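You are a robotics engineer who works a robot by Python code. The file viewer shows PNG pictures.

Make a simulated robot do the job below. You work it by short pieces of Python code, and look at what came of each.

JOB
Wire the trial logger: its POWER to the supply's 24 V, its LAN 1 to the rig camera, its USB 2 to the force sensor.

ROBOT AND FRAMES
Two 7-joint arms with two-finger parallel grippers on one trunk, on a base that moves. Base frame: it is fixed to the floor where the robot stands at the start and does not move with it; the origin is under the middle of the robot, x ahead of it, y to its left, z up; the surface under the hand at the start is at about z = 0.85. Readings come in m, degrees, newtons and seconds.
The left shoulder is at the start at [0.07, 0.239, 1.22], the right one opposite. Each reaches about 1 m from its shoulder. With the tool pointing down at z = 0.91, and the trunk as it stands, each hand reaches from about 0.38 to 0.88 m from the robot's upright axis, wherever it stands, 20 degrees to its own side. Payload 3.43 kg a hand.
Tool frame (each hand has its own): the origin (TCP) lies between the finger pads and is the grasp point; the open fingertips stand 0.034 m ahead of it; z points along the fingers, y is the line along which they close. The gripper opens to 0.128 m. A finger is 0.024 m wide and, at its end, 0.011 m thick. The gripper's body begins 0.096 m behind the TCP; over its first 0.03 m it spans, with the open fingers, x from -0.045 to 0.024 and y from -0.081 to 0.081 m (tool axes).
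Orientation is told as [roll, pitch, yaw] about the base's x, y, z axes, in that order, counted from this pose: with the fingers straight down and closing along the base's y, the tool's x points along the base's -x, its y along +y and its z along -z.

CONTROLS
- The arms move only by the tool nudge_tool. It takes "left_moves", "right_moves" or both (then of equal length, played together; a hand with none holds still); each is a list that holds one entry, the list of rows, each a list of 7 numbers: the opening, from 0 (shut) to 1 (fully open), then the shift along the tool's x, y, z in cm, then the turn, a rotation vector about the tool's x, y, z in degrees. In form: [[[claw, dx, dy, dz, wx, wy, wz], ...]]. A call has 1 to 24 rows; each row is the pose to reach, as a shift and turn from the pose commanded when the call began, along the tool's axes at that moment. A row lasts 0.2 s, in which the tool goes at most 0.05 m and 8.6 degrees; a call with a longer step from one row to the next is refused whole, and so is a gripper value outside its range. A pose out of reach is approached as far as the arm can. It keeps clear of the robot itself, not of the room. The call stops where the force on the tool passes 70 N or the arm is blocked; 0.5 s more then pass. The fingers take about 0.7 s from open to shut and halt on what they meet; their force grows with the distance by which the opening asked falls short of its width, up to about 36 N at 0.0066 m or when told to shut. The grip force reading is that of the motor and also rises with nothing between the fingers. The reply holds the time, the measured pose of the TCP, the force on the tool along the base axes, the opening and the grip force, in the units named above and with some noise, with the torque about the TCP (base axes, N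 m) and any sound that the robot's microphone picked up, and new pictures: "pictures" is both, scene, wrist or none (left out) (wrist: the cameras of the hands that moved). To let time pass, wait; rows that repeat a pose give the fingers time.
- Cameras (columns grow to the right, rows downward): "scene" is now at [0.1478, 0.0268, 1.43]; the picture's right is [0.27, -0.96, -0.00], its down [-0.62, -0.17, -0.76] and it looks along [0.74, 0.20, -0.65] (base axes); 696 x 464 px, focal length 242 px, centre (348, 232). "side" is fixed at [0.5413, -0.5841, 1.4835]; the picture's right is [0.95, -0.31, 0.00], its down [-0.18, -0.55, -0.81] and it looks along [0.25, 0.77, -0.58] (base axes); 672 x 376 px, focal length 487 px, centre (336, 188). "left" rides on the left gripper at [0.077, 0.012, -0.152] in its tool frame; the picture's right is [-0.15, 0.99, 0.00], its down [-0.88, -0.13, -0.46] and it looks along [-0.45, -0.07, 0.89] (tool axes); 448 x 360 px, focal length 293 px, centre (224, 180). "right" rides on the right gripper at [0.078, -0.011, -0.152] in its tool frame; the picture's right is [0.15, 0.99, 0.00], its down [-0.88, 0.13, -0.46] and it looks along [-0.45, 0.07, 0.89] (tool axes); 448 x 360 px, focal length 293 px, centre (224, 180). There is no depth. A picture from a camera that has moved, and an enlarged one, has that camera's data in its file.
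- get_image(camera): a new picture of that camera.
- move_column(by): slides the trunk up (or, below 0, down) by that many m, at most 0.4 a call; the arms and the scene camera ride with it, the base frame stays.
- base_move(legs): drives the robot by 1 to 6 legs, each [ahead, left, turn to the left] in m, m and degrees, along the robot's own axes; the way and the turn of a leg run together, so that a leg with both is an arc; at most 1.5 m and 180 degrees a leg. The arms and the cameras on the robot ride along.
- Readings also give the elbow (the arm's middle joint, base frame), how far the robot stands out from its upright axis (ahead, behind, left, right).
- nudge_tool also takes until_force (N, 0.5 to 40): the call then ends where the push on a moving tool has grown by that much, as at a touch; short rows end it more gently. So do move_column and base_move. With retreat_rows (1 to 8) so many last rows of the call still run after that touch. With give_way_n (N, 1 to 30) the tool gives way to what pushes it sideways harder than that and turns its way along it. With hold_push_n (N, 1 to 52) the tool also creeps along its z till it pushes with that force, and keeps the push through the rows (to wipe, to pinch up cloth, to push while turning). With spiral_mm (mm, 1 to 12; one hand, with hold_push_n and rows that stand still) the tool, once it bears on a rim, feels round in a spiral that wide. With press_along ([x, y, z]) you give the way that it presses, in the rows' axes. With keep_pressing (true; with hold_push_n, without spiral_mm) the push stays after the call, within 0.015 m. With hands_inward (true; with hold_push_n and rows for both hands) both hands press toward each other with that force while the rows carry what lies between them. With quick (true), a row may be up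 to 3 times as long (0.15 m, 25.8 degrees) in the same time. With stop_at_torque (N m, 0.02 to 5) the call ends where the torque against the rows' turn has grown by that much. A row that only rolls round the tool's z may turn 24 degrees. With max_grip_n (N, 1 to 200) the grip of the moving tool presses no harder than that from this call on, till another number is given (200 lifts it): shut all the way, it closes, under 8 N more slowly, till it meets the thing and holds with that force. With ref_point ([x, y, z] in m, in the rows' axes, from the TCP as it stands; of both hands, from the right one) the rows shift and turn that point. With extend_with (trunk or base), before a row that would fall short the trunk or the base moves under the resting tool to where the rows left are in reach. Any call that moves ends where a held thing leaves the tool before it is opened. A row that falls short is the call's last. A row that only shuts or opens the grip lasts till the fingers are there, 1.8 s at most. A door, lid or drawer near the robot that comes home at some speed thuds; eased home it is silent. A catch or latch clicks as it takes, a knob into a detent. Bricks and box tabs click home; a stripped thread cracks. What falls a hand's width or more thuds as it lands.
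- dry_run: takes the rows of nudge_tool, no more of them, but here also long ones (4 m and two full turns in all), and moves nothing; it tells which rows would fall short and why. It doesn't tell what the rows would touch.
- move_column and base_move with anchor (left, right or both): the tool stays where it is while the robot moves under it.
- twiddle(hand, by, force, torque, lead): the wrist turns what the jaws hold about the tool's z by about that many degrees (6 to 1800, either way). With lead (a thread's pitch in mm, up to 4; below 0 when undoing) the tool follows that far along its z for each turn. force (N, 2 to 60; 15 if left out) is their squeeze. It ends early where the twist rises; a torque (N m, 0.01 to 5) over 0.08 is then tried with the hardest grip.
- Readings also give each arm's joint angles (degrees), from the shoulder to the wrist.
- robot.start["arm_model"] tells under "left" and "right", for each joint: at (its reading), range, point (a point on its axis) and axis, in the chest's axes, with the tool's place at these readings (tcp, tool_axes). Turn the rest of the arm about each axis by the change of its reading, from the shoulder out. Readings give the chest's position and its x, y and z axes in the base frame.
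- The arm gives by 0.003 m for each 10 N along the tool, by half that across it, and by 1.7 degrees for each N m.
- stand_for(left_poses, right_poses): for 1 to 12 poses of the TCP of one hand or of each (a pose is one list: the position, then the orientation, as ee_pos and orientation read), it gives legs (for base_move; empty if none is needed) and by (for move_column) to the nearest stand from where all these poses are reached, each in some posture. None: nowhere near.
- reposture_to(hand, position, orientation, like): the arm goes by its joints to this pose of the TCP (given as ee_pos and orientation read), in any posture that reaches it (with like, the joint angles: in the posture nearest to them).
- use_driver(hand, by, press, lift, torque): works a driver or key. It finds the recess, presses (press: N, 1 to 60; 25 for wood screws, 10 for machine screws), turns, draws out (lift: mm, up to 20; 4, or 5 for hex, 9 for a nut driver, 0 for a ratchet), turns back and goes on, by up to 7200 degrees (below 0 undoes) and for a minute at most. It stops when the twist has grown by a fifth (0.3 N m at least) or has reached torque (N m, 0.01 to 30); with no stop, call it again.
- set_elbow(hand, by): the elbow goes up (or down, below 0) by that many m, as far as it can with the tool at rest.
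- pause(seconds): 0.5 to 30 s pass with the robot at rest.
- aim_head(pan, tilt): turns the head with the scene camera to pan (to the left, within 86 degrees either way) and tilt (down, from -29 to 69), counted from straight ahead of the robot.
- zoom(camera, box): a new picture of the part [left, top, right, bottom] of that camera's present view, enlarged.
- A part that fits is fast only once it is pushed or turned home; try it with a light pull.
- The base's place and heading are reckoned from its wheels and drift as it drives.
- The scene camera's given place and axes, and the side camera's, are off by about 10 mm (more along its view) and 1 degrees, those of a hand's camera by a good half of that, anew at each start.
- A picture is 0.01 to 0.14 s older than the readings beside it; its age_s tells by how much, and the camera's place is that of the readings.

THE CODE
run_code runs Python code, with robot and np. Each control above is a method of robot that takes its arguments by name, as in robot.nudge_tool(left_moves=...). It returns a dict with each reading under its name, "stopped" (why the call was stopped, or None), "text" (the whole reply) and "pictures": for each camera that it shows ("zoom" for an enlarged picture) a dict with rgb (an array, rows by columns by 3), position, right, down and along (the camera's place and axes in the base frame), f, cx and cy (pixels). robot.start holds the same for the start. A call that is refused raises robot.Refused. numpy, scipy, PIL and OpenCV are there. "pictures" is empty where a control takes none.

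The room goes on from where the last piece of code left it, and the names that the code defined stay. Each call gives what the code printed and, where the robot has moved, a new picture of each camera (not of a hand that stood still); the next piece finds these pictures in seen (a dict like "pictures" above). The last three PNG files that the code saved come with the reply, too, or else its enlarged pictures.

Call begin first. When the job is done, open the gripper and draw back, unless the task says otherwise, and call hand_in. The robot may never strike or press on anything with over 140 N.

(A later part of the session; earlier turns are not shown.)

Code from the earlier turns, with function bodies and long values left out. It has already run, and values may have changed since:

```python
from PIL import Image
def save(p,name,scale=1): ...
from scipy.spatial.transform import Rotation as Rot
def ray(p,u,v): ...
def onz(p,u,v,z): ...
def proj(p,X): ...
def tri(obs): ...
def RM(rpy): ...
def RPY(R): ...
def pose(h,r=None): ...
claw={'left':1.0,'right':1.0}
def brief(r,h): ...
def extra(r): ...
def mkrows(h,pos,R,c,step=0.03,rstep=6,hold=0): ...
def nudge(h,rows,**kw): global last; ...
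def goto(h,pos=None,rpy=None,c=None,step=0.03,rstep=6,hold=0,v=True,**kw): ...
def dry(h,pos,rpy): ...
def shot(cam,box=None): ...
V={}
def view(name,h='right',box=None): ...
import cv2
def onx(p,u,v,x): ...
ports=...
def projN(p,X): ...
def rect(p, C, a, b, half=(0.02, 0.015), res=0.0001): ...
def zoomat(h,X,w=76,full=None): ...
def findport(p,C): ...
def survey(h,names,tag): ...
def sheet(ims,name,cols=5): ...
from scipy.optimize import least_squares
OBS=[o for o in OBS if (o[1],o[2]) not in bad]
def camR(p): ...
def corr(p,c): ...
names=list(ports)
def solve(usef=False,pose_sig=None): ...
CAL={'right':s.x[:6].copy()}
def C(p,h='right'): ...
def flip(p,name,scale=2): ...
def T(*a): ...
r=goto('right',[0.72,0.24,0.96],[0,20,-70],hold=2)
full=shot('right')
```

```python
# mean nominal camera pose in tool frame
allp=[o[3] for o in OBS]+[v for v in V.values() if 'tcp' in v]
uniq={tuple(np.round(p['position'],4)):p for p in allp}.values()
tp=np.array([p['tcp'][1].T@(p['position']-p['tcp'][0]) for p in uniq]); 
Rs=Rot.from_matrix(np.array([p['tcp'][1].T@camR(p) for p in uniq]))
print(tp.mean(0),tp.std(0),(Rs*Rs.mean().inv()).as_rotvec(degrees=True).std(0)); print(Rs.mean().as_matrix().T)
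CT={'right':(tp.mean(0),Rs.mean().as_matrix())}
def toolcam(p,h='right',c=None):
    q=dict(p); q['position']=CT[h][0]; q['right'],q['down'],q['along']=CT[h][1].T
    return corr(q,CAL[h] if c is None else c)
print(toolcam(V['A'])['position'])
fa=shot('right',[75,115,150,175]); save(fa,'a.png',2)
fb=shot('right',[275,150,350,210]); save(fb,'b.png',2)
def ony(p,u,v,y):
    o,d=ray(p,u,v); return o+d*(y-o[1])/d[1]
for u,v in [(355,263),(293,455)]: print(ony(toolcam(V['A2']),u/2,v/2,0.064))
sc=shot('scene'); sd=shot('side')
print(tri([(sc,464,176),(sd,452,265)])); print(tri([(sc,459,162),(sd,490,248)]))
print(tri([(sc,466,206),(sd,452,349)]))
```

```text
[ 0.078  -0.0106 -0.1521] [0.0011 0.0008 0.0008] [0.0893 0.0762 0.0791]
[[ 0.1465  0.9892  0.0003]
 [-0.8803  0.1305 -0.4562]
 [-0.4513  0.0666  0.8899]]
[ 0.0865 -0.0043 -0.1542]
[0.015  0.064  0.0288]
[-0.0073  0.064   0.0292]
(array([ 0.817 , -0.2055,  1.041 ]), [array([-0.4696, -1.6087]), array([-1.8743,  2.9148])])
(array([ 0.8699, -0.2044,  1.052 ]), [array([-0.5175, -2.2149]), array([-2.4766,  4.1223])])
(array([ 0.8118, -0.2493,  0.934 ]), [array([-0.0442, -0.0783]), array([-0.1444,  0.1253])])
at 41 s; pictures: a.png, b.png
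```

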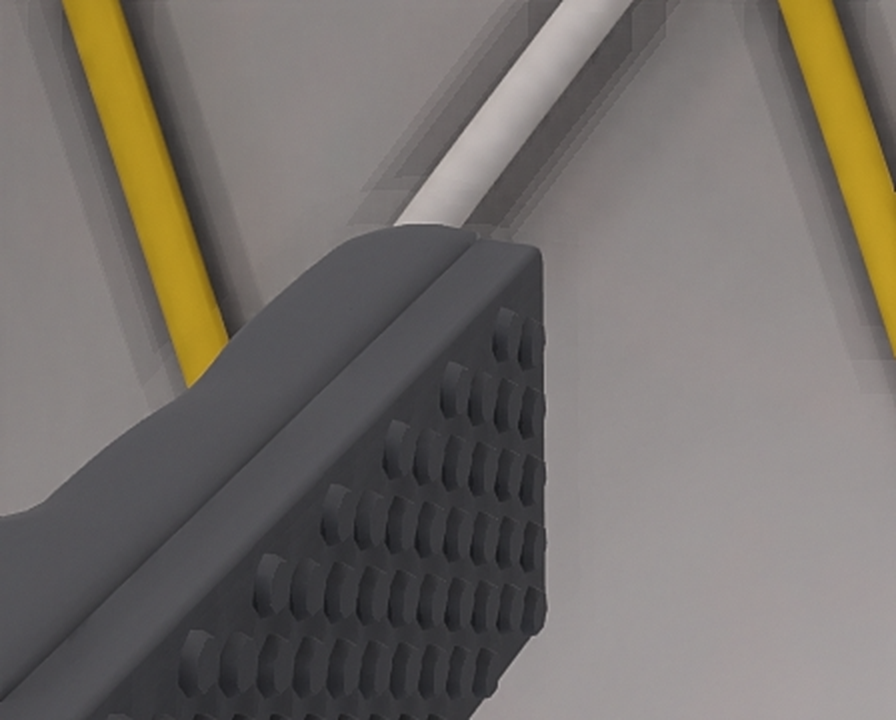

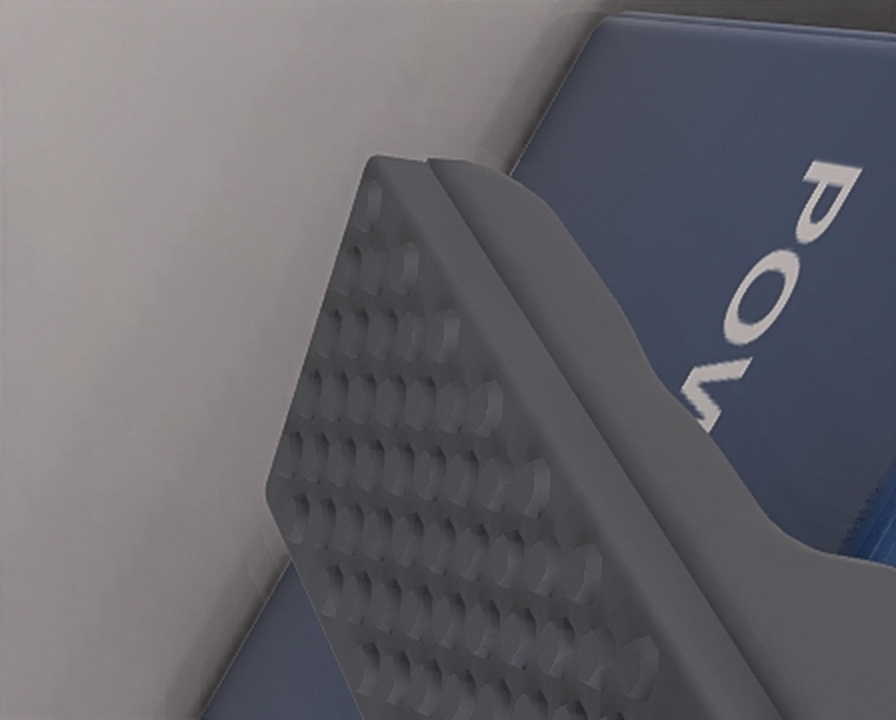

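```python
FT=[(fa,540,247,1,-1),(fa,543,632,-1,-1),(fb,372,155,1,1),(fb,266,493,-1,1)]
for p,u,v,sx,sy in FT: print(ony(toolcam(p),u/2,v/2,sy*0.065))
pairs=[[('w1b',498,495),('w1a',326,315)],[('w1b',483,90),('w1a',568,655)],[('w2b',496,512),('w2a',341,297)],[('w2b',467,97),('w2a',520,665)],
 [('y1b',545,521),('y1a',216,319)],[('y1b',445,120),('y1a',665,600)],[('y2b',548,508),('y2a',217,317)],[('kb',592,509),('ka',258,346)],[('kb',303,93),('ka',792,474)]]
def solve2(ps=(0.0006,0.0012)):
    tags=sorted(set(o[1] for o in OBS)); nn=len(names)
    def res(x):
        c=x[:6]; a,b,zt=x[6:9]
        P=x[9:9+3*nn].reshape(-1,3); D=x[9+3*nn:].reshape(-1,6); out=[]
        for h,tag,n,p,uv in OBS:
            q=corr(corr(p,c),D[tags.index(tag)]); X=P[names.index(n)]
            out+=list((proj(q,X)-uv)/p['f']*np.linalg.norm(X-q['position'])/0.00015)
        for p,u,v,sx,sy in FT:
            q=toolcam(p,c=c); X=np.array([sx*a,sy*b,zt]); out+=list((proj(q,X)-[u/2,v/2])/p['f']*0.2/0.0004)
        for pr in pairs:
            X,e=tri([(corr(V[n],c),u/2,v/2) for n,u,v in pr]); out+=list(np.array(e).ravel()/1450*0.2/0.0015)
        out+=list(c[:3]/0.005)+list(c[3:6]/0.01)+[(a-0.012)/0.001,(b-0.0648)/0.0008,(zt-0.034)/0.0007]
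        out+=[(P[names.index('CAM')][0]-P[names.index('FS')][0])/0.001]
        out+=list((D/np.array([ps[0]]*3+[ps[1]]*3)).ravel())
        return np.array(out)
    x0=np.concatenate([CAL['right'],[0.012,0.065,0.034],np.array([ports[n] for n in names]).ravel(),np.zeros(6*len(tags))])
    s=least_squares(res,x0,x_scale=0.001)
    cov=np.linalg.pinv(s.jac.T@s.jac)
    print('c',s.x[:9],'sd',np.sqrt(np.diag(cov))[:9],'rms',np.sqrt(np.mean(s.fun**2)))
    P=s.x[9:9+3*nn].reshape(-1,3)
    for n,X in zip(names,P): print(n,X)
    print(s.x[9+3*nn:].reshape(-1,6)*1000); print(s.fun[2*len(OBS):2*len(OBS)+8])
    return s,P
s2,P2=solve2()
```

```text
[ 0.0107 -0.065   0.0395]
[-0.0143 -0.065   0.0397]
[0.0137 0.065  0.0322]
[-0.0091  0.065   0.0322]
c [ 0.0061 -0.005  -0.0057 -0.0033  0.0049 -0.007   0.0119  0.0647  0.0341] sd [0.0006 0.0007 0.0012 0.0026 0.0024 0.002  0.0002 0.0004 0.0007] rms 0.37798089555795267
USB2 [0.8107 0.0805 0.8858]
USB1 [0.8104 0.1283 0.886 ]
LAN2 [0.8102 0.1801 0.8861]
LAN1 [0.8099 0.2279 0.8862]
POWER [0.8096 0.2797 0.8864]
FS [ 0.8117 -0.0444  0.8853]
CAM [ 0.8117 -0.1923  0.8845]
[[-0.4324  0.3891  0.3398 -0.5193 -0.0743 -0.5156]
 [-0.1745  0.2268  0.1216 -0.2586 -0.179  -0.0087]
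 [ 0.6465  0.5604  0.1637 -0.6063  0.4858  0.1703]
 [ 0.0436 -0.5692  0.235   0.6781 -0.3113  0.4278]
 [ 0.     -0.     -0.      0.      0.     -0.    ]
 [ 0.561  -0.7227 -0.0457  0.8396  0.7637  0.1392]
 [-0.0708  0.3374 -0.6929 -0.4708  0.3605  0.2134]
 [ 0.0365  0.1473  0.1977 -0.5366  0.0226 -0.9194]
 [-0.1003 -0.5965 -0.3822  1.0143 -0.6273  0.0468]]
[-0.1948  0.1059 -0.2691 -0.907  -0.2206 -0.1398 -0.4695  0.9552]
at 41 s; pictures: none, as the robot has not moved
```

```python
CAL['right']=s2.x[:6].copy()
for n,X in zip(names,P2): ports[n]=X.copy()
goto('right',[0.68,0.20,1.0],[0,-10,-30],c=0.6)
goto('left',[0.45,0.58,1.17],[0,0,0])
r=robot.base_move(legs=[[0,0.13,0]]); last=r; print(r['robot x, y, heading'],r['stopped']); brief(r,'right')
dry('right',[0.795,0.405,0.915],[0,-5,0])
dry('right',[0.763,0.245,0.885],[0,-5,-67])
```

```text
right t 43.1 pos [0.6794, 0.1996, 0.9993] ori [0.6, -9.9, -30.3] F [0.4, -0.7, 0.3] T [0.02, 0.02, 0.04] w 0.0765 gf 0.0 stop None
  >> right joints allow a turn about the tool's z of: [190.0, -110.0]
left t 46.2 pos [0.4486, 0.5795, 1.1724] ori [-0.1, 0.0, 0.2] F [0.2, 0.2, -0.4] T [0.02, -0.01, 0.01] w 0.128 gf 0.1 stop None
  >> left joints allow a turn about the tool's z of: [210.0, -160.0]
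[0.1322, 0.2287, 0.4] None
right t 48.4 pos [0.6793, 0.3286, 0.9996] ori [0.5, -9.9, -30.3] F [0.4, 0.2, 0.1] T [0.02, 0.01, 0.01] w 0.0765 gf 0.2 stop None
every row is in reach
every row is in reach
at 48 s; pictures: scene, right, left, side
```

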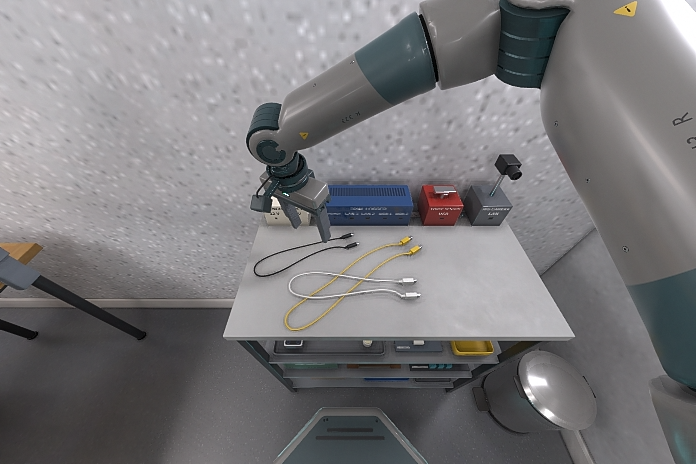

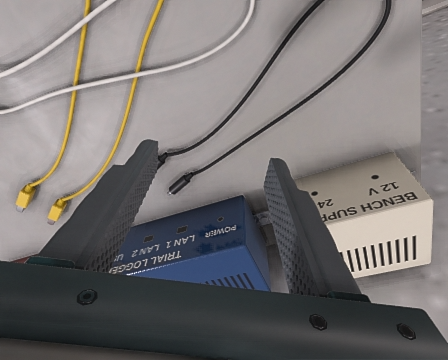

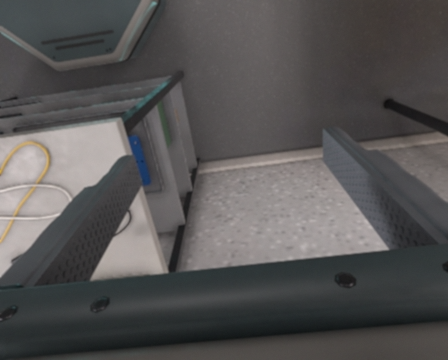

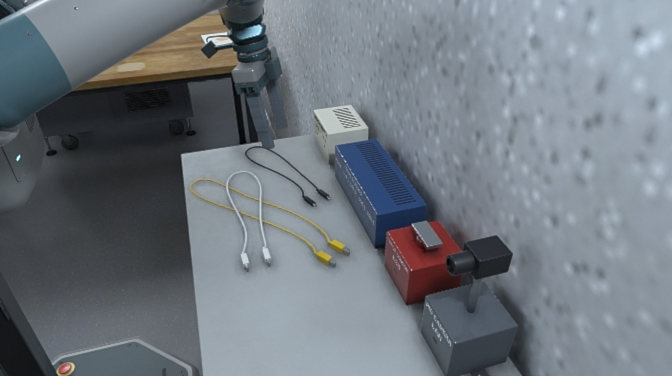

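```python
p=C(seen['right']); ports['24V']=onx(p,314,193,0.8095); ports['12V']=onx(p,375,176,0.8095); print(ports['24V'],ports['12V'])
OB2=[]
def survey2(names,tag,h='right',store=None):
    store=OB2 if store is None else store
    full=C(shot(h),h); ims=[]
    for n in names:
        p=zoomat(h,ports[n],full=full)
        if p is None: continue
        q=C(p,h)
        if n in('24V','12V'):
            im,X=rect(q,ports[n],[0,-1,0],[0,0,-1]); g=cv2.GaussianBlur(im.astype(float).mean(2),(0,0),1.5)
            m=(g<0.6*np.median(g)).astype(np.uint8); k,lab,st,ce=cv2.connectedComponentsWithStats(m); f=None
            for i in range(1,k):
                if 2500<st[i,4]<4800 and abs(st[i,2]-st[i,3])<12:
                    f=(X[0,0]+np.array([0,-ce[i,0]*1e-4,-ce[i,1]*1e-4]),st[i,2]/10,st[i,3]/10); im=im.copy(); cv2.drawMarker(im,(int(ce[i,0]),int(ce[i,1])),(0,255,0),cv2.MARKER_CROSS,20,1)
        else: f,im=findport(q,ports[n])
        ims.append(cv2.resize(im,(200,150)))
        exp={'U':13.6,'F':13.6,'L':13.3,'C':13.3,'P':7,'2':7,'1':7}[n[0]]
        if f and abs(f[1]-exp)<1.0: store.append((tag,n,q,proj(q,f[0]))); print(tag,n,f)
        else: print(tag,n,'none',f)
    return ims
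ims=[]
for tag,pos,rpy in [('a',[0.72,0.37,0.96],[0,-25,0]),('b',[0.75,0.40,0.96],[0,-5,0]),('c',[0.75,0.27,0.96],[0,-5,0]),('d',[0.72,0.31,0.96],[0,-25,20])]:
    r=goto('right',pos,rpy,c=1.0,hold=2,v=False); ims+=survey2(['LAN2','LAN1','POWER','24V','12V'],tag)
sheet(ims,'a.png',5)
for n in ['LAN2','LAN1','POWER','24V','12V']:
    o=[(q,*uv) for t,m,q,uv in OB2 if m==n]
    if len(o)>1: X,e=tri(o); print(n,X,np.round(np.array(e).ravel()/8,1))
```

```text
[0.8095 0.3914 0.8863] [0.8095 0.456  0.8856]
a LAN2 (array([0.8102, 0.182 , 0.886 ]), 13.1, 9.2)
a LAN1 none None
a POWER none None
a 24V (array([0.8095, 0.3933, 0.8862]), np.float64(6.9), np.float64(6.7))
a 12V (array([0.8095, 0.4571, 0.8861]), np.float64(6.8), np.float64(6.7))
b LAN1 none None
b POWER none None
b 24V (array([0.8095, 0.3912, 0.8868]), np.float64(6.8), np.float64(6.7))
b 12V (array([0.8095, 0.4546, 0.8866]), np.float64(6.8), np.float64(6.6))
c LAN2 none (array([0.8102, 0.1824, 0.8876]), 7.3, 9.0)
c LAN1 (array([0.8099, 0.2269, 0.8877]), 13.4, 9.6)
c POWER (array([0.8096, 0.2784, 0.8878]), 7.2, 7.0)
c 24V none None
c 12V (array([0.8095, 0.4546, 0.887 ]), np.float64(6.9), np.float64(6.7))
d LAN2 (array([0.8102, 0.1807, 0.8871]), 13.2, 9.3)
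d LAN1 none (array([0.8099, 0.2264, 0.887 ]), 11.3, 9.3)
d POWER (array([0.8096, 0.2793, 0.8873]), 6.9, 6.8)
d 24V (array([0.8095, 0.3911, 0.8871]), np.float64(6.8), np.float64(6.7))
d 12V (array([0.8095, 0.4547, 0.887 ]), np.float64(6.9), np.float64(6.7))
LAN2 [0.8139 0.1793 0.8836] [-0.   0.3  0.1 -0.3]
POWER [0.8101 0.2789 0.887 ] [ 0.4  0.  -0.4 -0.1]
24V [0.8103 0.3922 0.886 ] [-0.9  0.1  0.7  0.2  0.3 -0.2]
12V [0.8103 0.4559 0.8857] [-1.1 -0.   0.8  0.3  0.2 -0.   0.2 -0.2]
at 55 s; pictures: scene, right, side, a.png
```

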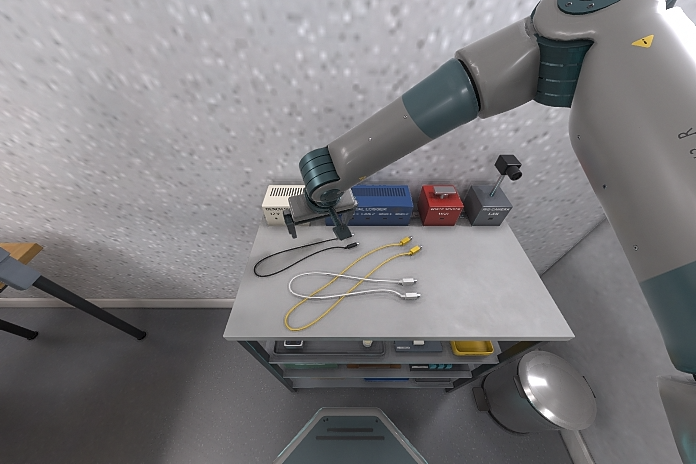

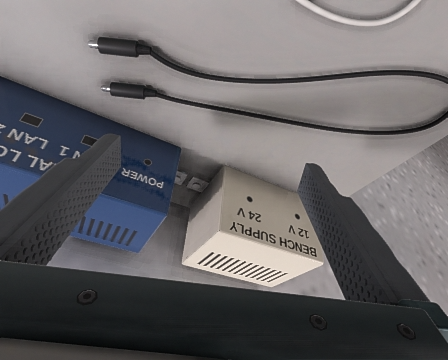

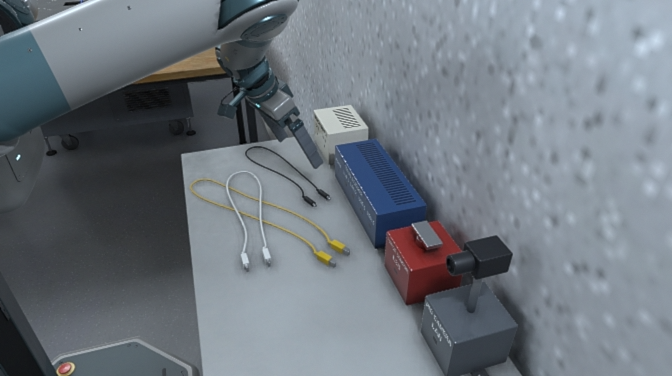

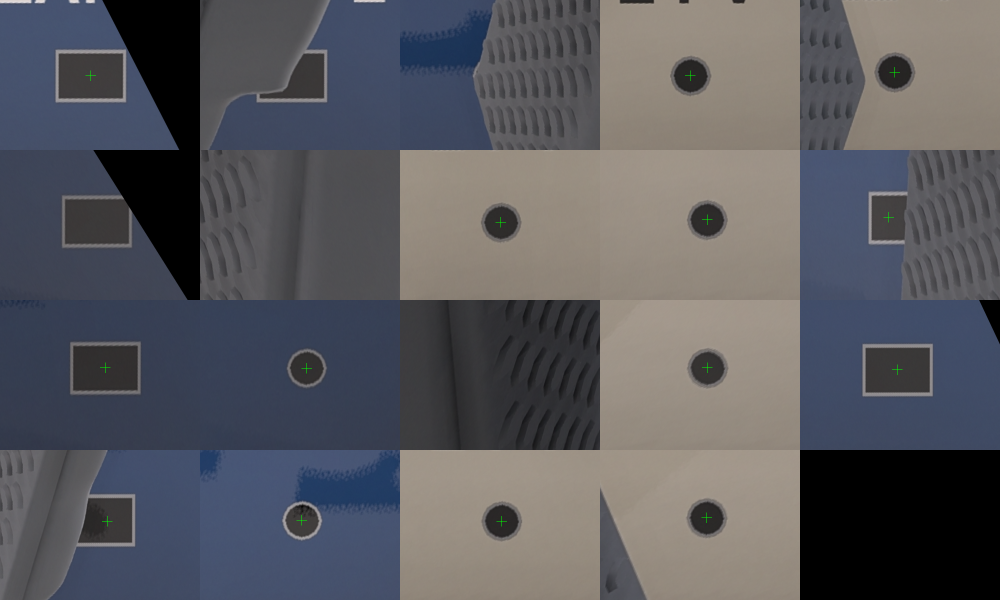

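```python
ports['24V']=np.array([0.8103,0.392,0.8862]); ports['POWER']=np.array([0.8103,0.279,0.8863])
ZT=0.85
def gpose(tip,yaw,back,pitch,zlow):
    # fingertip-edge centre lies 'back' behind plug tip; lowest finger corner at zlow
    d=np.array([np.cos(np.radians(yaw)),np.sin(np.radians(yaw)),0]); R=RM([0,pitch,yaw])
    e=np.array([tip[0],tip[1],zlow+0.012*abs(np.sin(np.radians(pitch)))])-d*back
    return e-0.034*R[:,2],R
pos,R=gpose([0.7731,0.2215],-66.4,0.025,-5,0.875)
goto('right',pos+[0,0,0.05],R,c=0.25,v=False)
goto('right',pos,R,c=0.25,hold=2)
V['g']=zoomat('right',[0.765,0.24,0.856],100,C(shot('right'))); save(V['g'],'a.png',2)
```

```text
right t 59.4 pos [0.7621, 0.2477, 0.9105] ori [-0.1, -5.1, -66.4] F [1.1, -0.1, 0.2] T [0.01, -0.01, 0.0] w 0.0321 gf 0.0 stop None
  >> left_mean force: [-0.23, -0.01, -0.36]
  >> right_mean force: [-0.09, 0.32, -0.31]
  >> right joints allow a turn about the tool's z of: [220.0, -130.0]
at 59 s; pictures: scene, right, side, a.png
```

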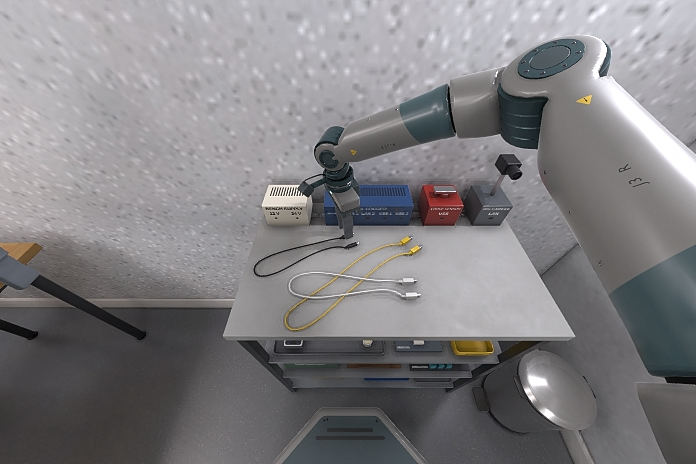

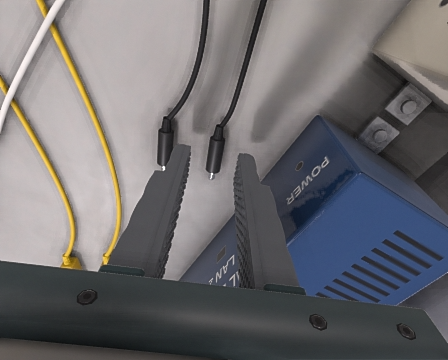

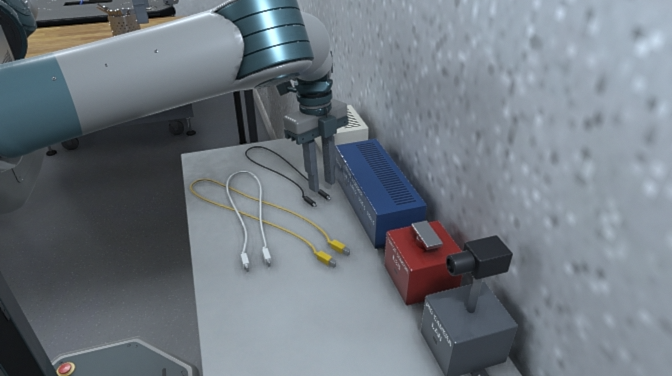

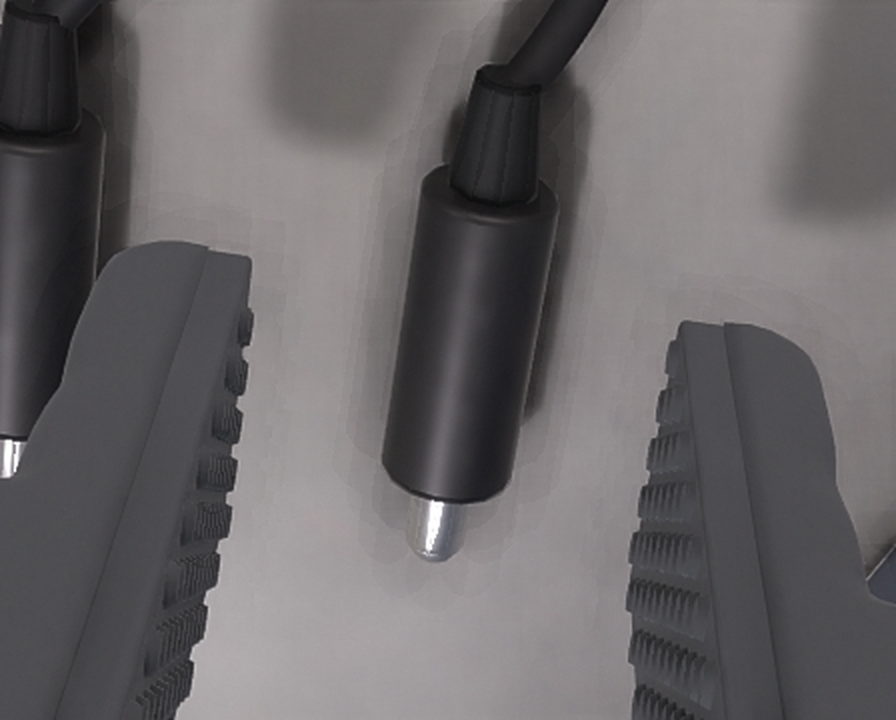

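```python
def W(p,h='right'):
    # camera placed by the TCP reading stored with it
    q=toolcam(p,h); t,R=p['tcp']; q['position']=t+R@q['position']
    for k in('right','down','along'): q[k]=R@q[k]
    return q
q=W(V['g']); A=onz(q,447/2,473/2,0.856); B=onz(q,490/2,200/2,0.856); t,R=V['g']['tcp']
print(A,B,np.degrees(np.arctan2(*(A-B)[[1,0]])),np.linalg.norm(A-B),R.T@(A-t),R.T@(B-t))
def rel(h,d=(0,0,0),w=(0,0,0),c=None,n=1,hold=0,frame='base',v=True,**kw):
    t,R=pose(h); d=np.array(d,float); w=np.array(w,float)
    if frame=='base': d=R.T@d; w=R.T@w
    c=claw[h] if c is None else c
    rows=[[float(x) for x in [c,*(d*100*(i+1)/n),*(w*(i+1)/n)]] for i in range(n)]; rows+=[rows[-1]]*hold
    r=nudge(h,rows,**kw)
    if v: brief(r,h); extra(r)
    return r
yaw=np.degrees(np.arctan2(*(A-B)[[1,0]]))
pos,R=gpose(A,yaw,0.0155,-5,0.856)
goto('right',pos,R,hold=1)
r=rel('right',[0,0,-0.012],n=12,until_force=3)
```

```text
[0.771  0.2304 0.856 ] [0.7602 0.2552 0.856 ] -66.40549448393021 0.027014142951447804 [-0.0145  0.0013  0.056 ] [0.0124 0.0013 0.0536]
right t 60.0 pos [0.7644, 0.2467, 0.8905] ori [-0.2, -5.1, -66.5] F [0.6, -0.2, 0.0] T [0.01, 0.0, 0.01] w 0.0321 gf 0.1 stop None
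  >> right joints allow a turn about the tool's z of: [220.0, -130.0]
right t 62.3 pos [0.7643, 0.2463, 0.885] ori [-0.1, -5.1, -66.4] F [0.7, 1.1, 0.2] T [-0.02, 0.0, -0.01] w 0.0321 gf 0.1 stop stopped in row 9 (right hand): the force on the tool changed by as much as was asked; the commanded pose now lies on the row's line, as far along as the tool got
  >> right joints allow a turn about the tool's z of: [220.0, -130.0]
  >> stopped in row 9 (right hand): the force on the tool changed by as much as was asked; the commanded pose now lies on the row's line, as far along as the tool got
at 62 s; pictures: scene, right, side
```

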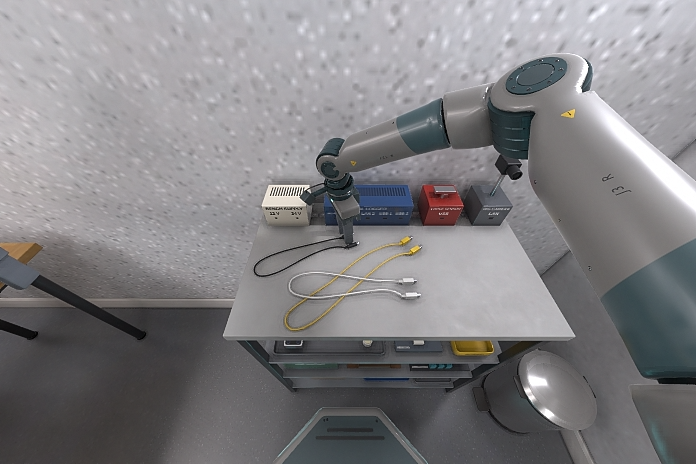

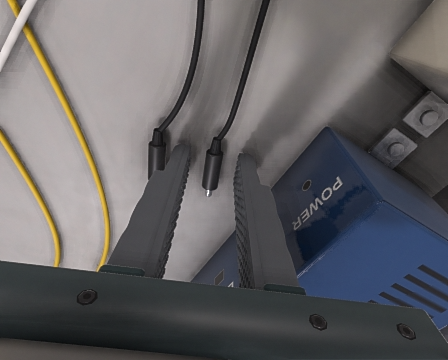

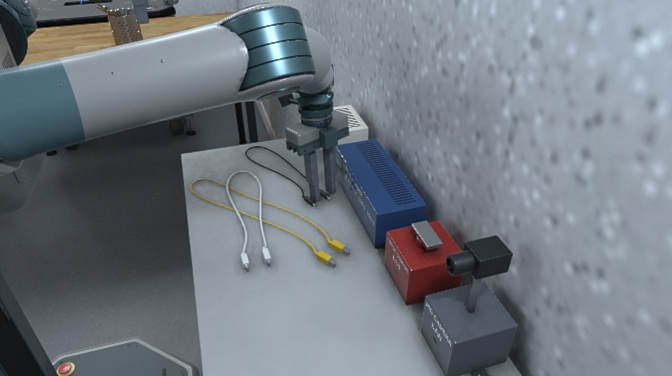

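```python
rel('right',[0,0,0.0007],v=False)
rel('right',c=0.12,v=False); r=rel('right',c=0.0,hold=2)
V['g']=view('g',box=[165,125,265,205]); save(V['g'],'a.png',2)
r=rel('right',[0,0,0.03],n=4,hold=1)
V['g2']=view('g2',box=[165,125,265,205]); save(V['g2'],'b.png',2)
```

```text
right t 64.2 pos [0.7649, 0.2459, 0.8864] ori [-0.3, -4.9, -66.4] F [0.7, 0.1, 0.4] T [0.0, 0.0, -0.02] w 0.0103 gf 35.9 stop None
  >> left_mean force: [0.23, 0.18, 0.19]
  >> right_mean force: [0.01, 0.04, 0.35]
  >> right joints allow a turn about the tool's z of: [220.0, -130.0]
right t 65.5 pos [0.7636, 0.2463, 0.915] ori [-0.2, -5.0, -66.4] F [-0.5, 0.6, -0.1] T [0.01, 0.01, -0.01] w 0.0103 gf 36.1 stop None
  >> right joints allow a turn about the tool's z of: [220.0, -130.0]
at 65 s; pictures: scene, right, side, a.png, b.png
```

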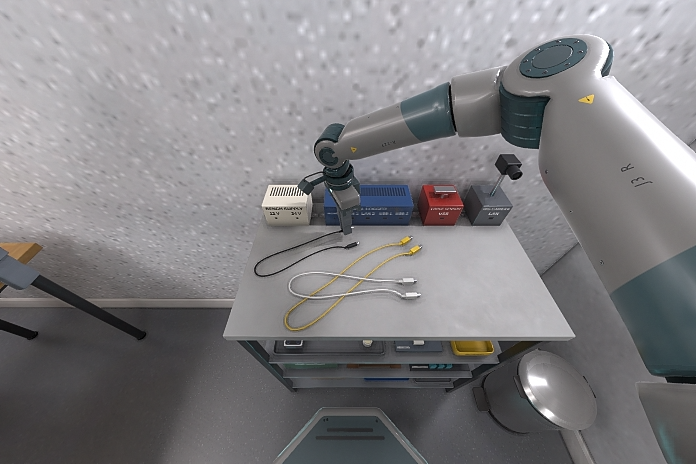

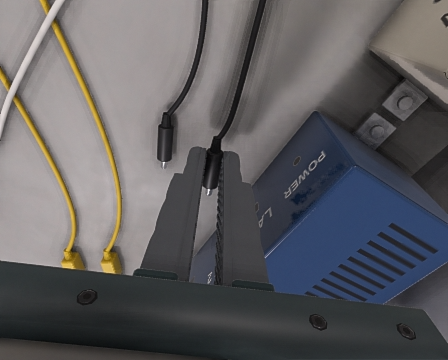

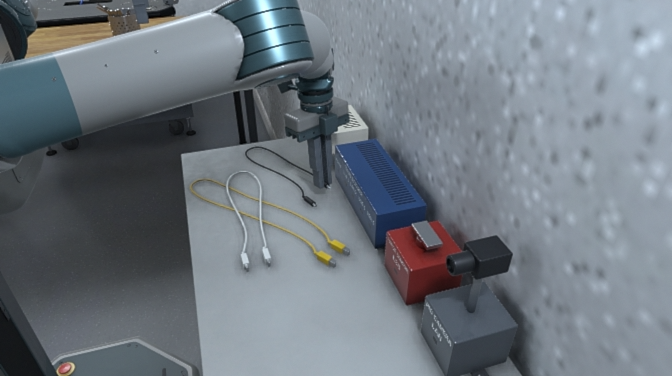

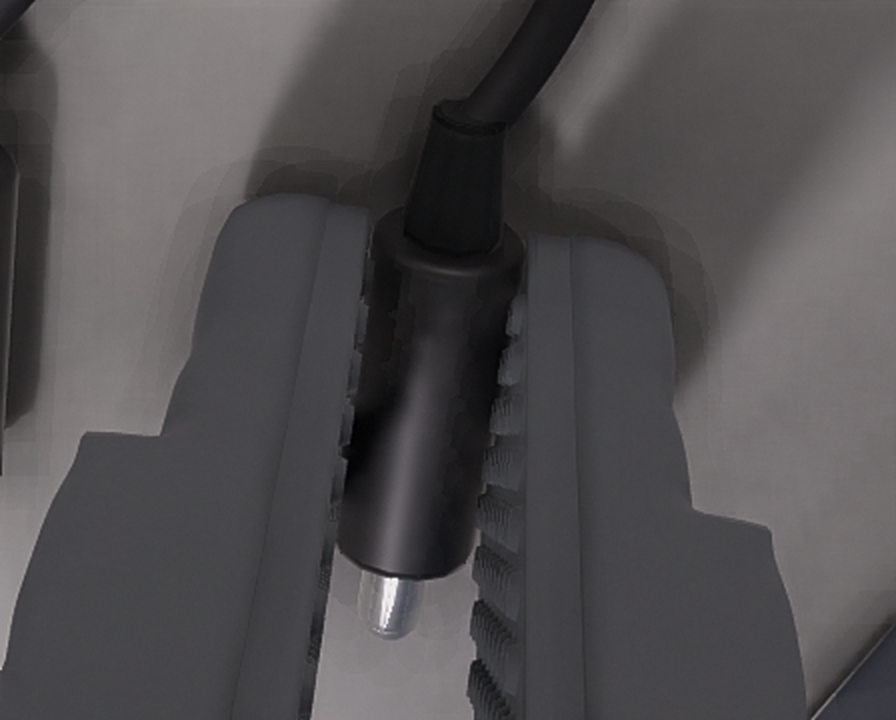

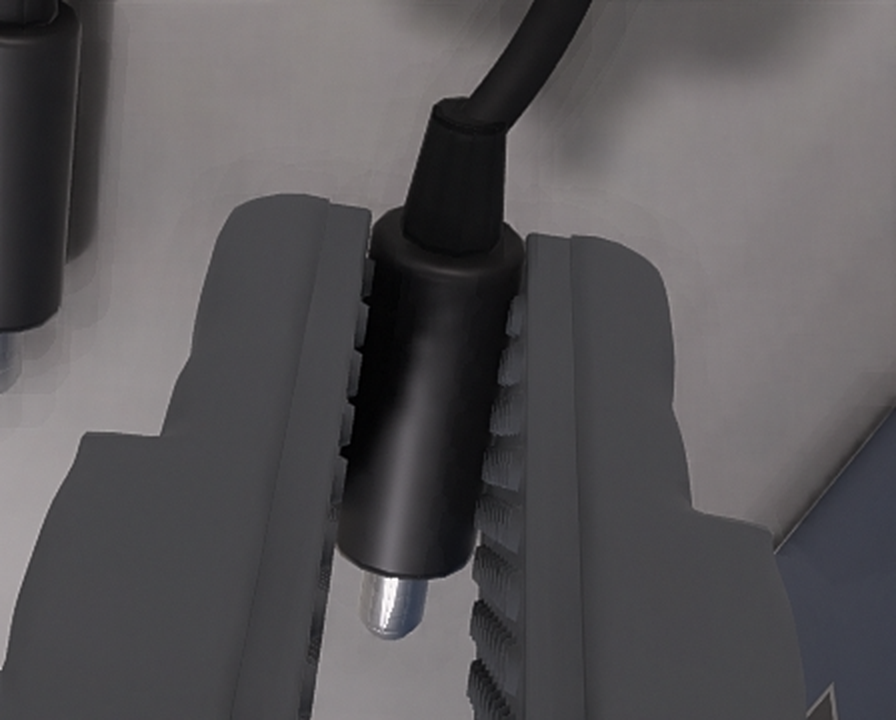

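```python
def tooltip(p,u,v,pitch,dz):
    q=toolcam(p); o,d=ray(q,u,v); n=RM([0,pitch,0])[2]
    return o+d*(dz-n@o)/(n@d)
TIP=tooltip(V['g2'],390/2,626/2,-5,-0.0297); print(TIP)
def tipto(X,rpy,**kw):
    R=RM(rpy); return goto('right',np.array(X)-R@TIP,R,**kw)
tipto([0.775,0.30,0.895],[0,-5,-35],step=0.015,rstep=5,v=False)
tipto(ports['24V']+[-0.03,0,0.0],[0,-5,0],step=0.015,rstep=5,v=False)
tipto(ports['24V']+[-0.012,0,0.0],[0,-5,0],step=0.01,hold=2)
p=view('g',box=[165,145,265,225]); 
def mark(p,pts,name,scale=2):
    im=cv2.resize(p['rgb'],None,fx=scale,fy=scale,interpolation=cv2.INTER_CUBIC)
    for uv in pts: cv2.drawMarker(im,(int(uv[0]*scale),int(uv[1]*scale)),(0,255,0),cv2.MARKER_CROSS,14,1)
    Image.fromarray(im).save(name)
mark(p,[proj(W(p),ports['24V']),proj(toolcam(p),TIP)],'a.png')
```

```text
[-0.0233  0.0001  0.0318]
right t 70.5 pos [0.7733, 0.39, 0.9151] ori [0.1, -5.1, 0.0] F [-0.2, -0.3, -0.7] T [-0.03, 0.02, 0.03] w 0.0103 gf 36.1 stop None
  >> left_mean force: [0.25, 0.17, 0.28]
  >> right_mean force: [0.17, 0.06, -0.15]
  >> right joints allow a turn about the tool's z of: [290.0, -60.0]
at 71 s; pictures: scene, right, side, a.png
```

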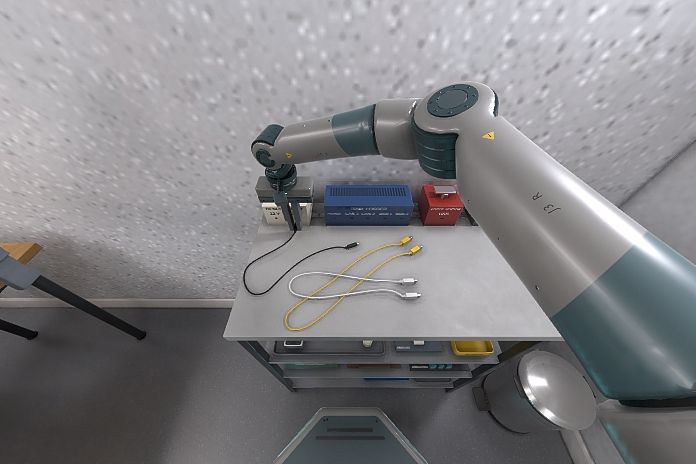

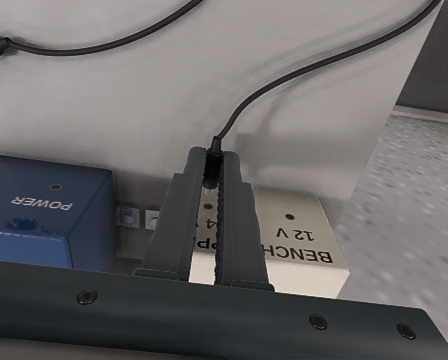

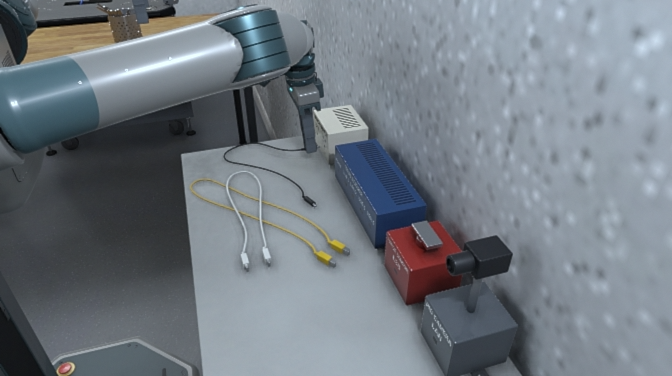

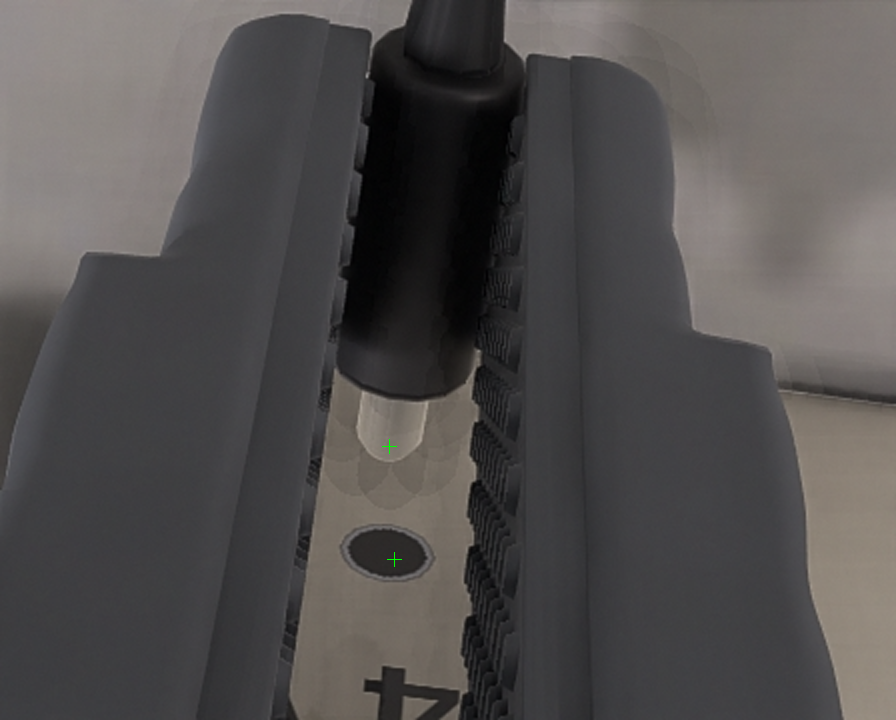

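```python
def err(p,u,v,xf):
    t,R=p['tcp']; X=onx(W(p),u/2,v/2,xf); e=X-(t+R@TIP); print('port',X,'port-tip',e); return e
e=err(p,387,552,0.8103)
rel('right',e-[0.003,0,0],n=3,hold=2)
p=view('g',box=[172,165,248,226]); mark(p,[proj(W(p),ports['24V']),proj(toolcam(p),TIP)],'a.png')
```

```text
port [0.8103 0.3913 0.8853] port-tip [ 0.011   0.0011 -0.0002]
right t 71.7 pos [0.7815, 0.3914, 0.9165] ori [0.3, -5.2, 0.1] F [1.0, 0.4, -0.5] T [-0.04, -0.01, 0.01] w 0.0103 gf 36.2 stop None
  >> left_mean force: [0.18, -0.29, -0.01]
  >> right_mean force: [0.14, -0.31, -0.52]
  >> right joints allow a turn about the tool's z of: [290.0, -60.0]
at 72 s; pictures: scene, right, side, a.png
```

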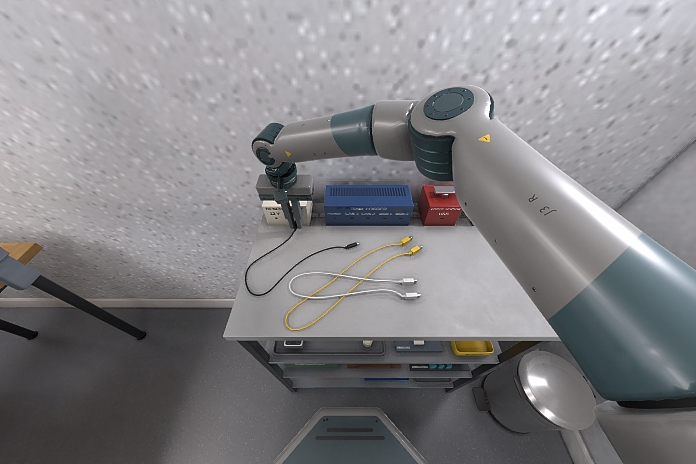

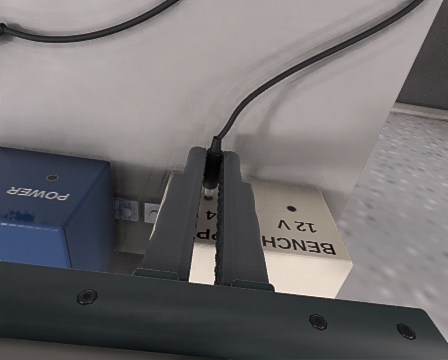

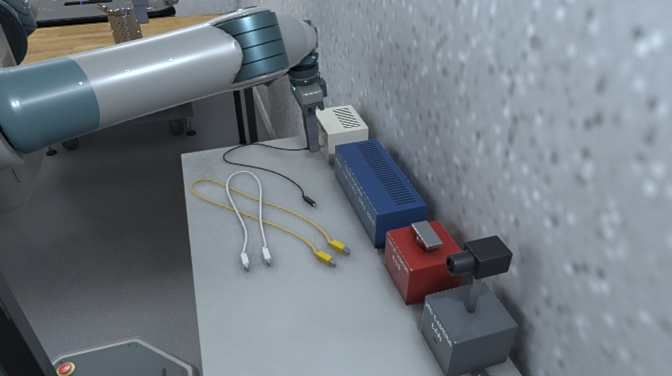

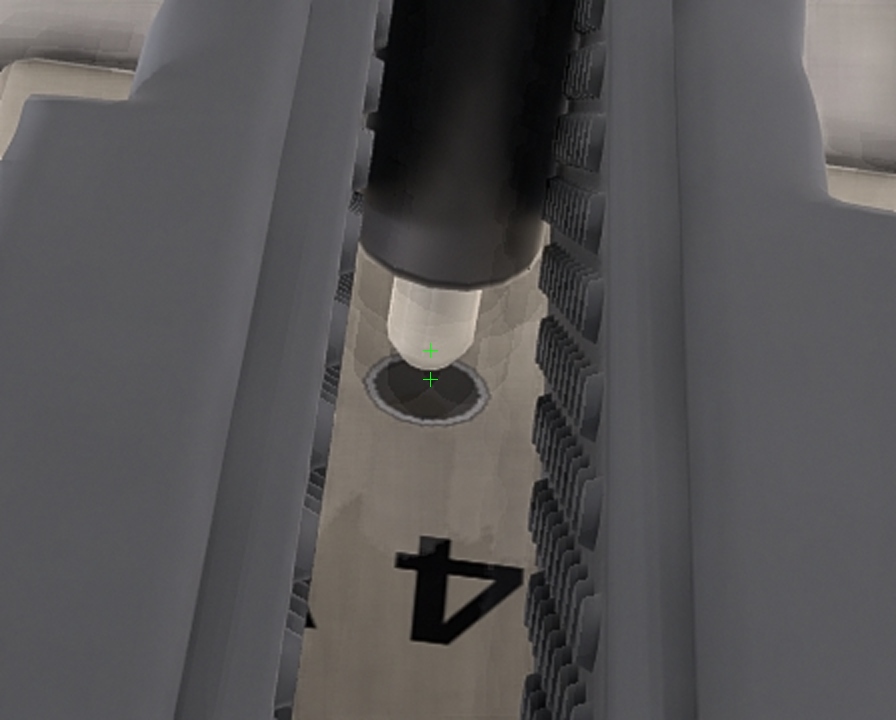

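```python
e=err(p,427,389,0.8103)
def tipnow():
    t,R=pose('right'); return t+R@TIP
r=rel('right',[0.016,0,0],n=16,until_force=6); print(tipnow())
p=view('g',box=[172,155,248,216]); mark(p,[proj(W(p),ports['24V']),proj(toolcam(p),TIP)],'a.png')
```

```text
port [0.8103 0.3919 0.8873] port-tip [0.0027 0.0001 0.0004]
right t 73.0 pos [0.7834, 0.3916, 0.9161] ori [0.3, -5.3, 0.1] F [-0.3, 0.2, 1.2] T [0.01, -0.04, 0.0] w 0.0103 gf 36.2 stop stopped in row 4 (right hand): the force on the tool changed by as much as was asked; the commanded pose now lies on the row's line, as far along as the tool got
  >> right joints allow a turn about the tool's z of: [290.0, -60.0]
  >> stopped in row 4 (right hand): the force on the tool changed by as much as was asked; the commanded pose now lies on the row's line, as far along as the tool got
[0.8095 0.3919 0.8865]
at 73 s; pictures: scene, side, a.png
```

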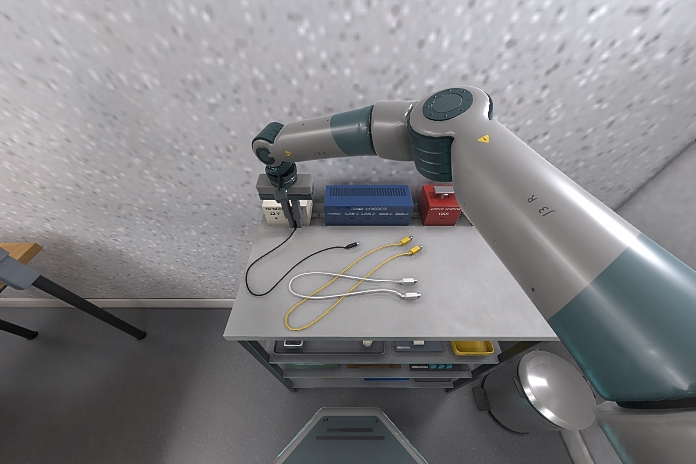

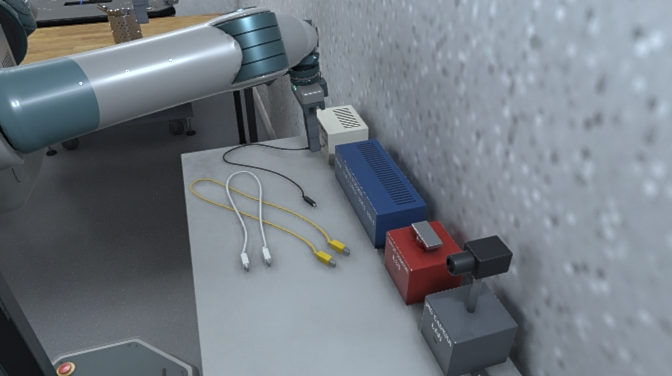

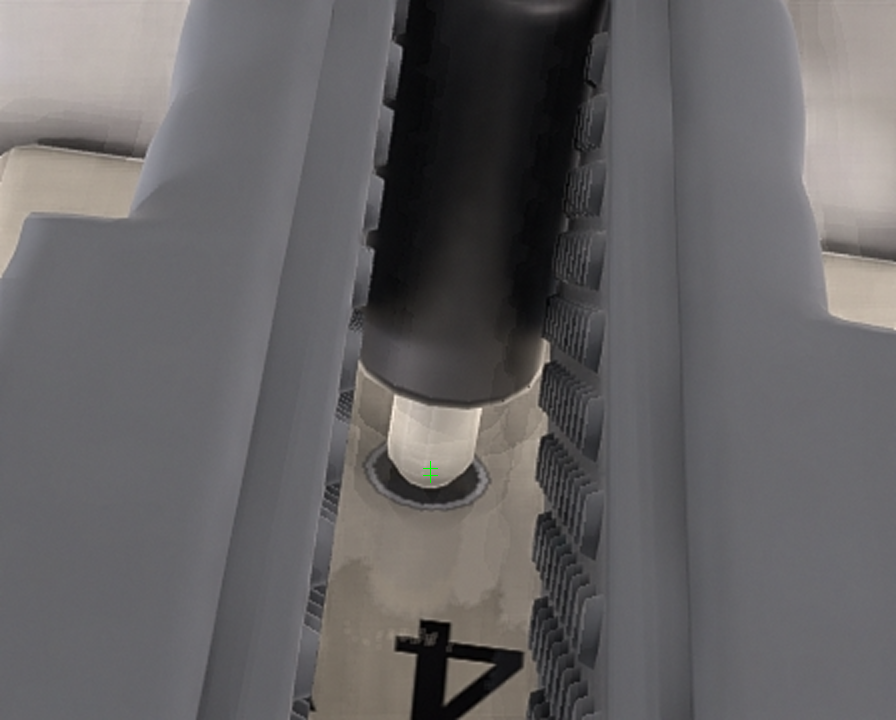

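```python
def press(n,spiral=None,dirn=(1,0,0),rows=3,h='right',**kw):
    t,R=pose(h); a=[float(x) for x in R.T@np.array(dirn,float)]
    if spiral: kw['spiral_mm']=spiral
    r=nudge(h,[[claw[h],0,0,0,0,0,0]]*rows,hold_push_n=n,press_along=a,**kw); brief(r,h); extra(r); print('tip',tipnow()); return r
r=press(12,3)
p=view('g',box=[172,145,248,206]); mark(p,[proj(W(p),ports['24V']),proj(toolcam(p),TIP)],'a.png')
```

```text
right t 78.5 pos [0.7935, 0.3928, 0.9198] ori [-0.8, 3.5, 0.0] F [-2.4, 0.0, 1.8] T [0.02, 0.01, -0.01] w 0.0103 gf 35.9 stop stopped in row 3 (right hand): it sank and bears again, or is held from two sides; the commanded pose is now the measured one
  >> left_mean force: [-0.06, -0.05, 0.05]
  >> right_mean force: [-7.78, -0.46, 1.95]
  >> right joints allow a turn about the tool's z of: [300.0, -50.0]
  >> the right tool went since the first touch: [0.0074, 0.0005, 0.0035]
  >> stopped in row 3 (right hand): it sank and bears again, or is held from two sides; the commanded pose is now the measured one
tip [0.8148 0.3925 0.8866]
at 79 s; pictures: scene, right, side, a.png
```

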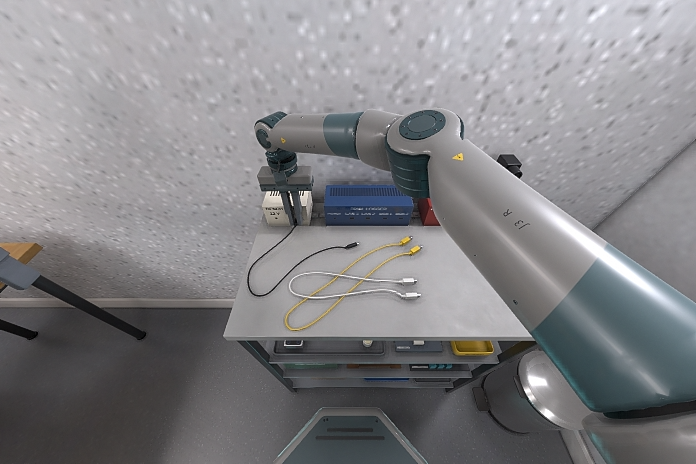

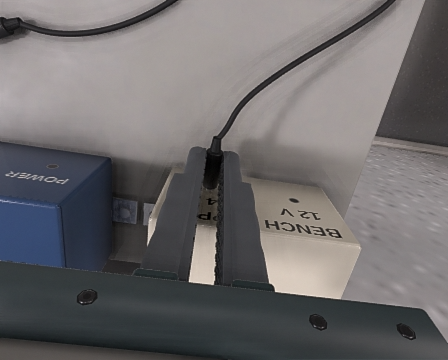

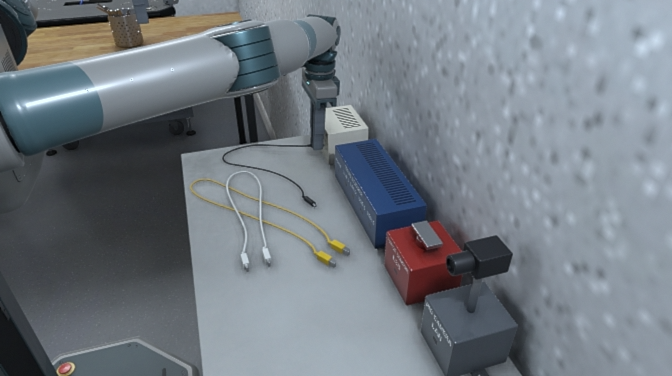

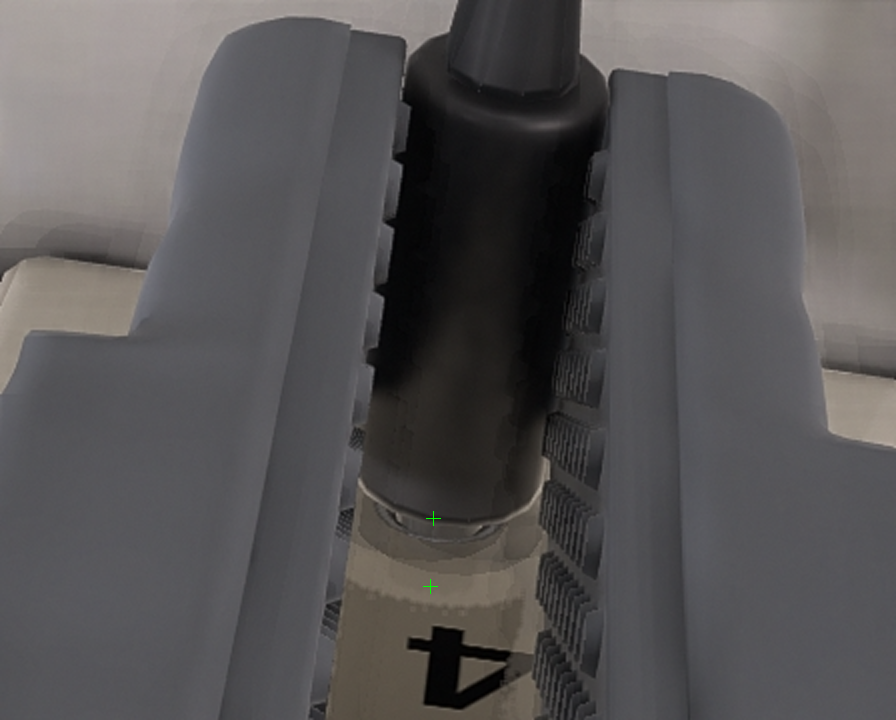

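```python
def turn_about(pt_tool,rpy,n=6,h='right',**kw):
    t,R=pose(h); w=Rot.from_matrix(R.T@RM(rpy)).as_rotvec(degrees=True)
    rows=[[float(x) for x in [claw[h],0,0,0,*(w*(i+1)/n)]] for i in range(n)]; rows+=[rows[-1]]*2
    r=nudge(h,rows,ref_point=[float(x) for x in pt_tool],**kw); brief(r,h); extra(r); print('tip',tipnow()); return r
r=turn_about(TIP+[0.003,0,0],[0,-5,0],n=8,until_force=10)
p=view('g',box=[172,145,248,206]); mark(p,[proj(W(p),ports['24V']),proj(toolcam(p),TIP)],'a.png')
print(r['right_joint angles'])
```

```text
right t 81.2 pos [0.7884, 0.3931, 0.9158] ori [-0.1, -4.7, -0.1] F [-1.1, -0.1, -2.3] T [-0.03, 0.06, 0.01] w 0.0103 gf 35.9 stop None
  >> left_mean force: [0.0, 0.23, -0.34]
  >> right_mean force: [-0.82, -0.26, -1.34]
  >> right joints allow a turn about the tool's z of: [290.0, -60.0]
tip [0.8142 0.3931 0.886 ]
[95.3, -10.6, -111.2, 60.9, -79.0, 71.5, -110.0]
at 81 s; pictures: scene, right, side, a.png
```

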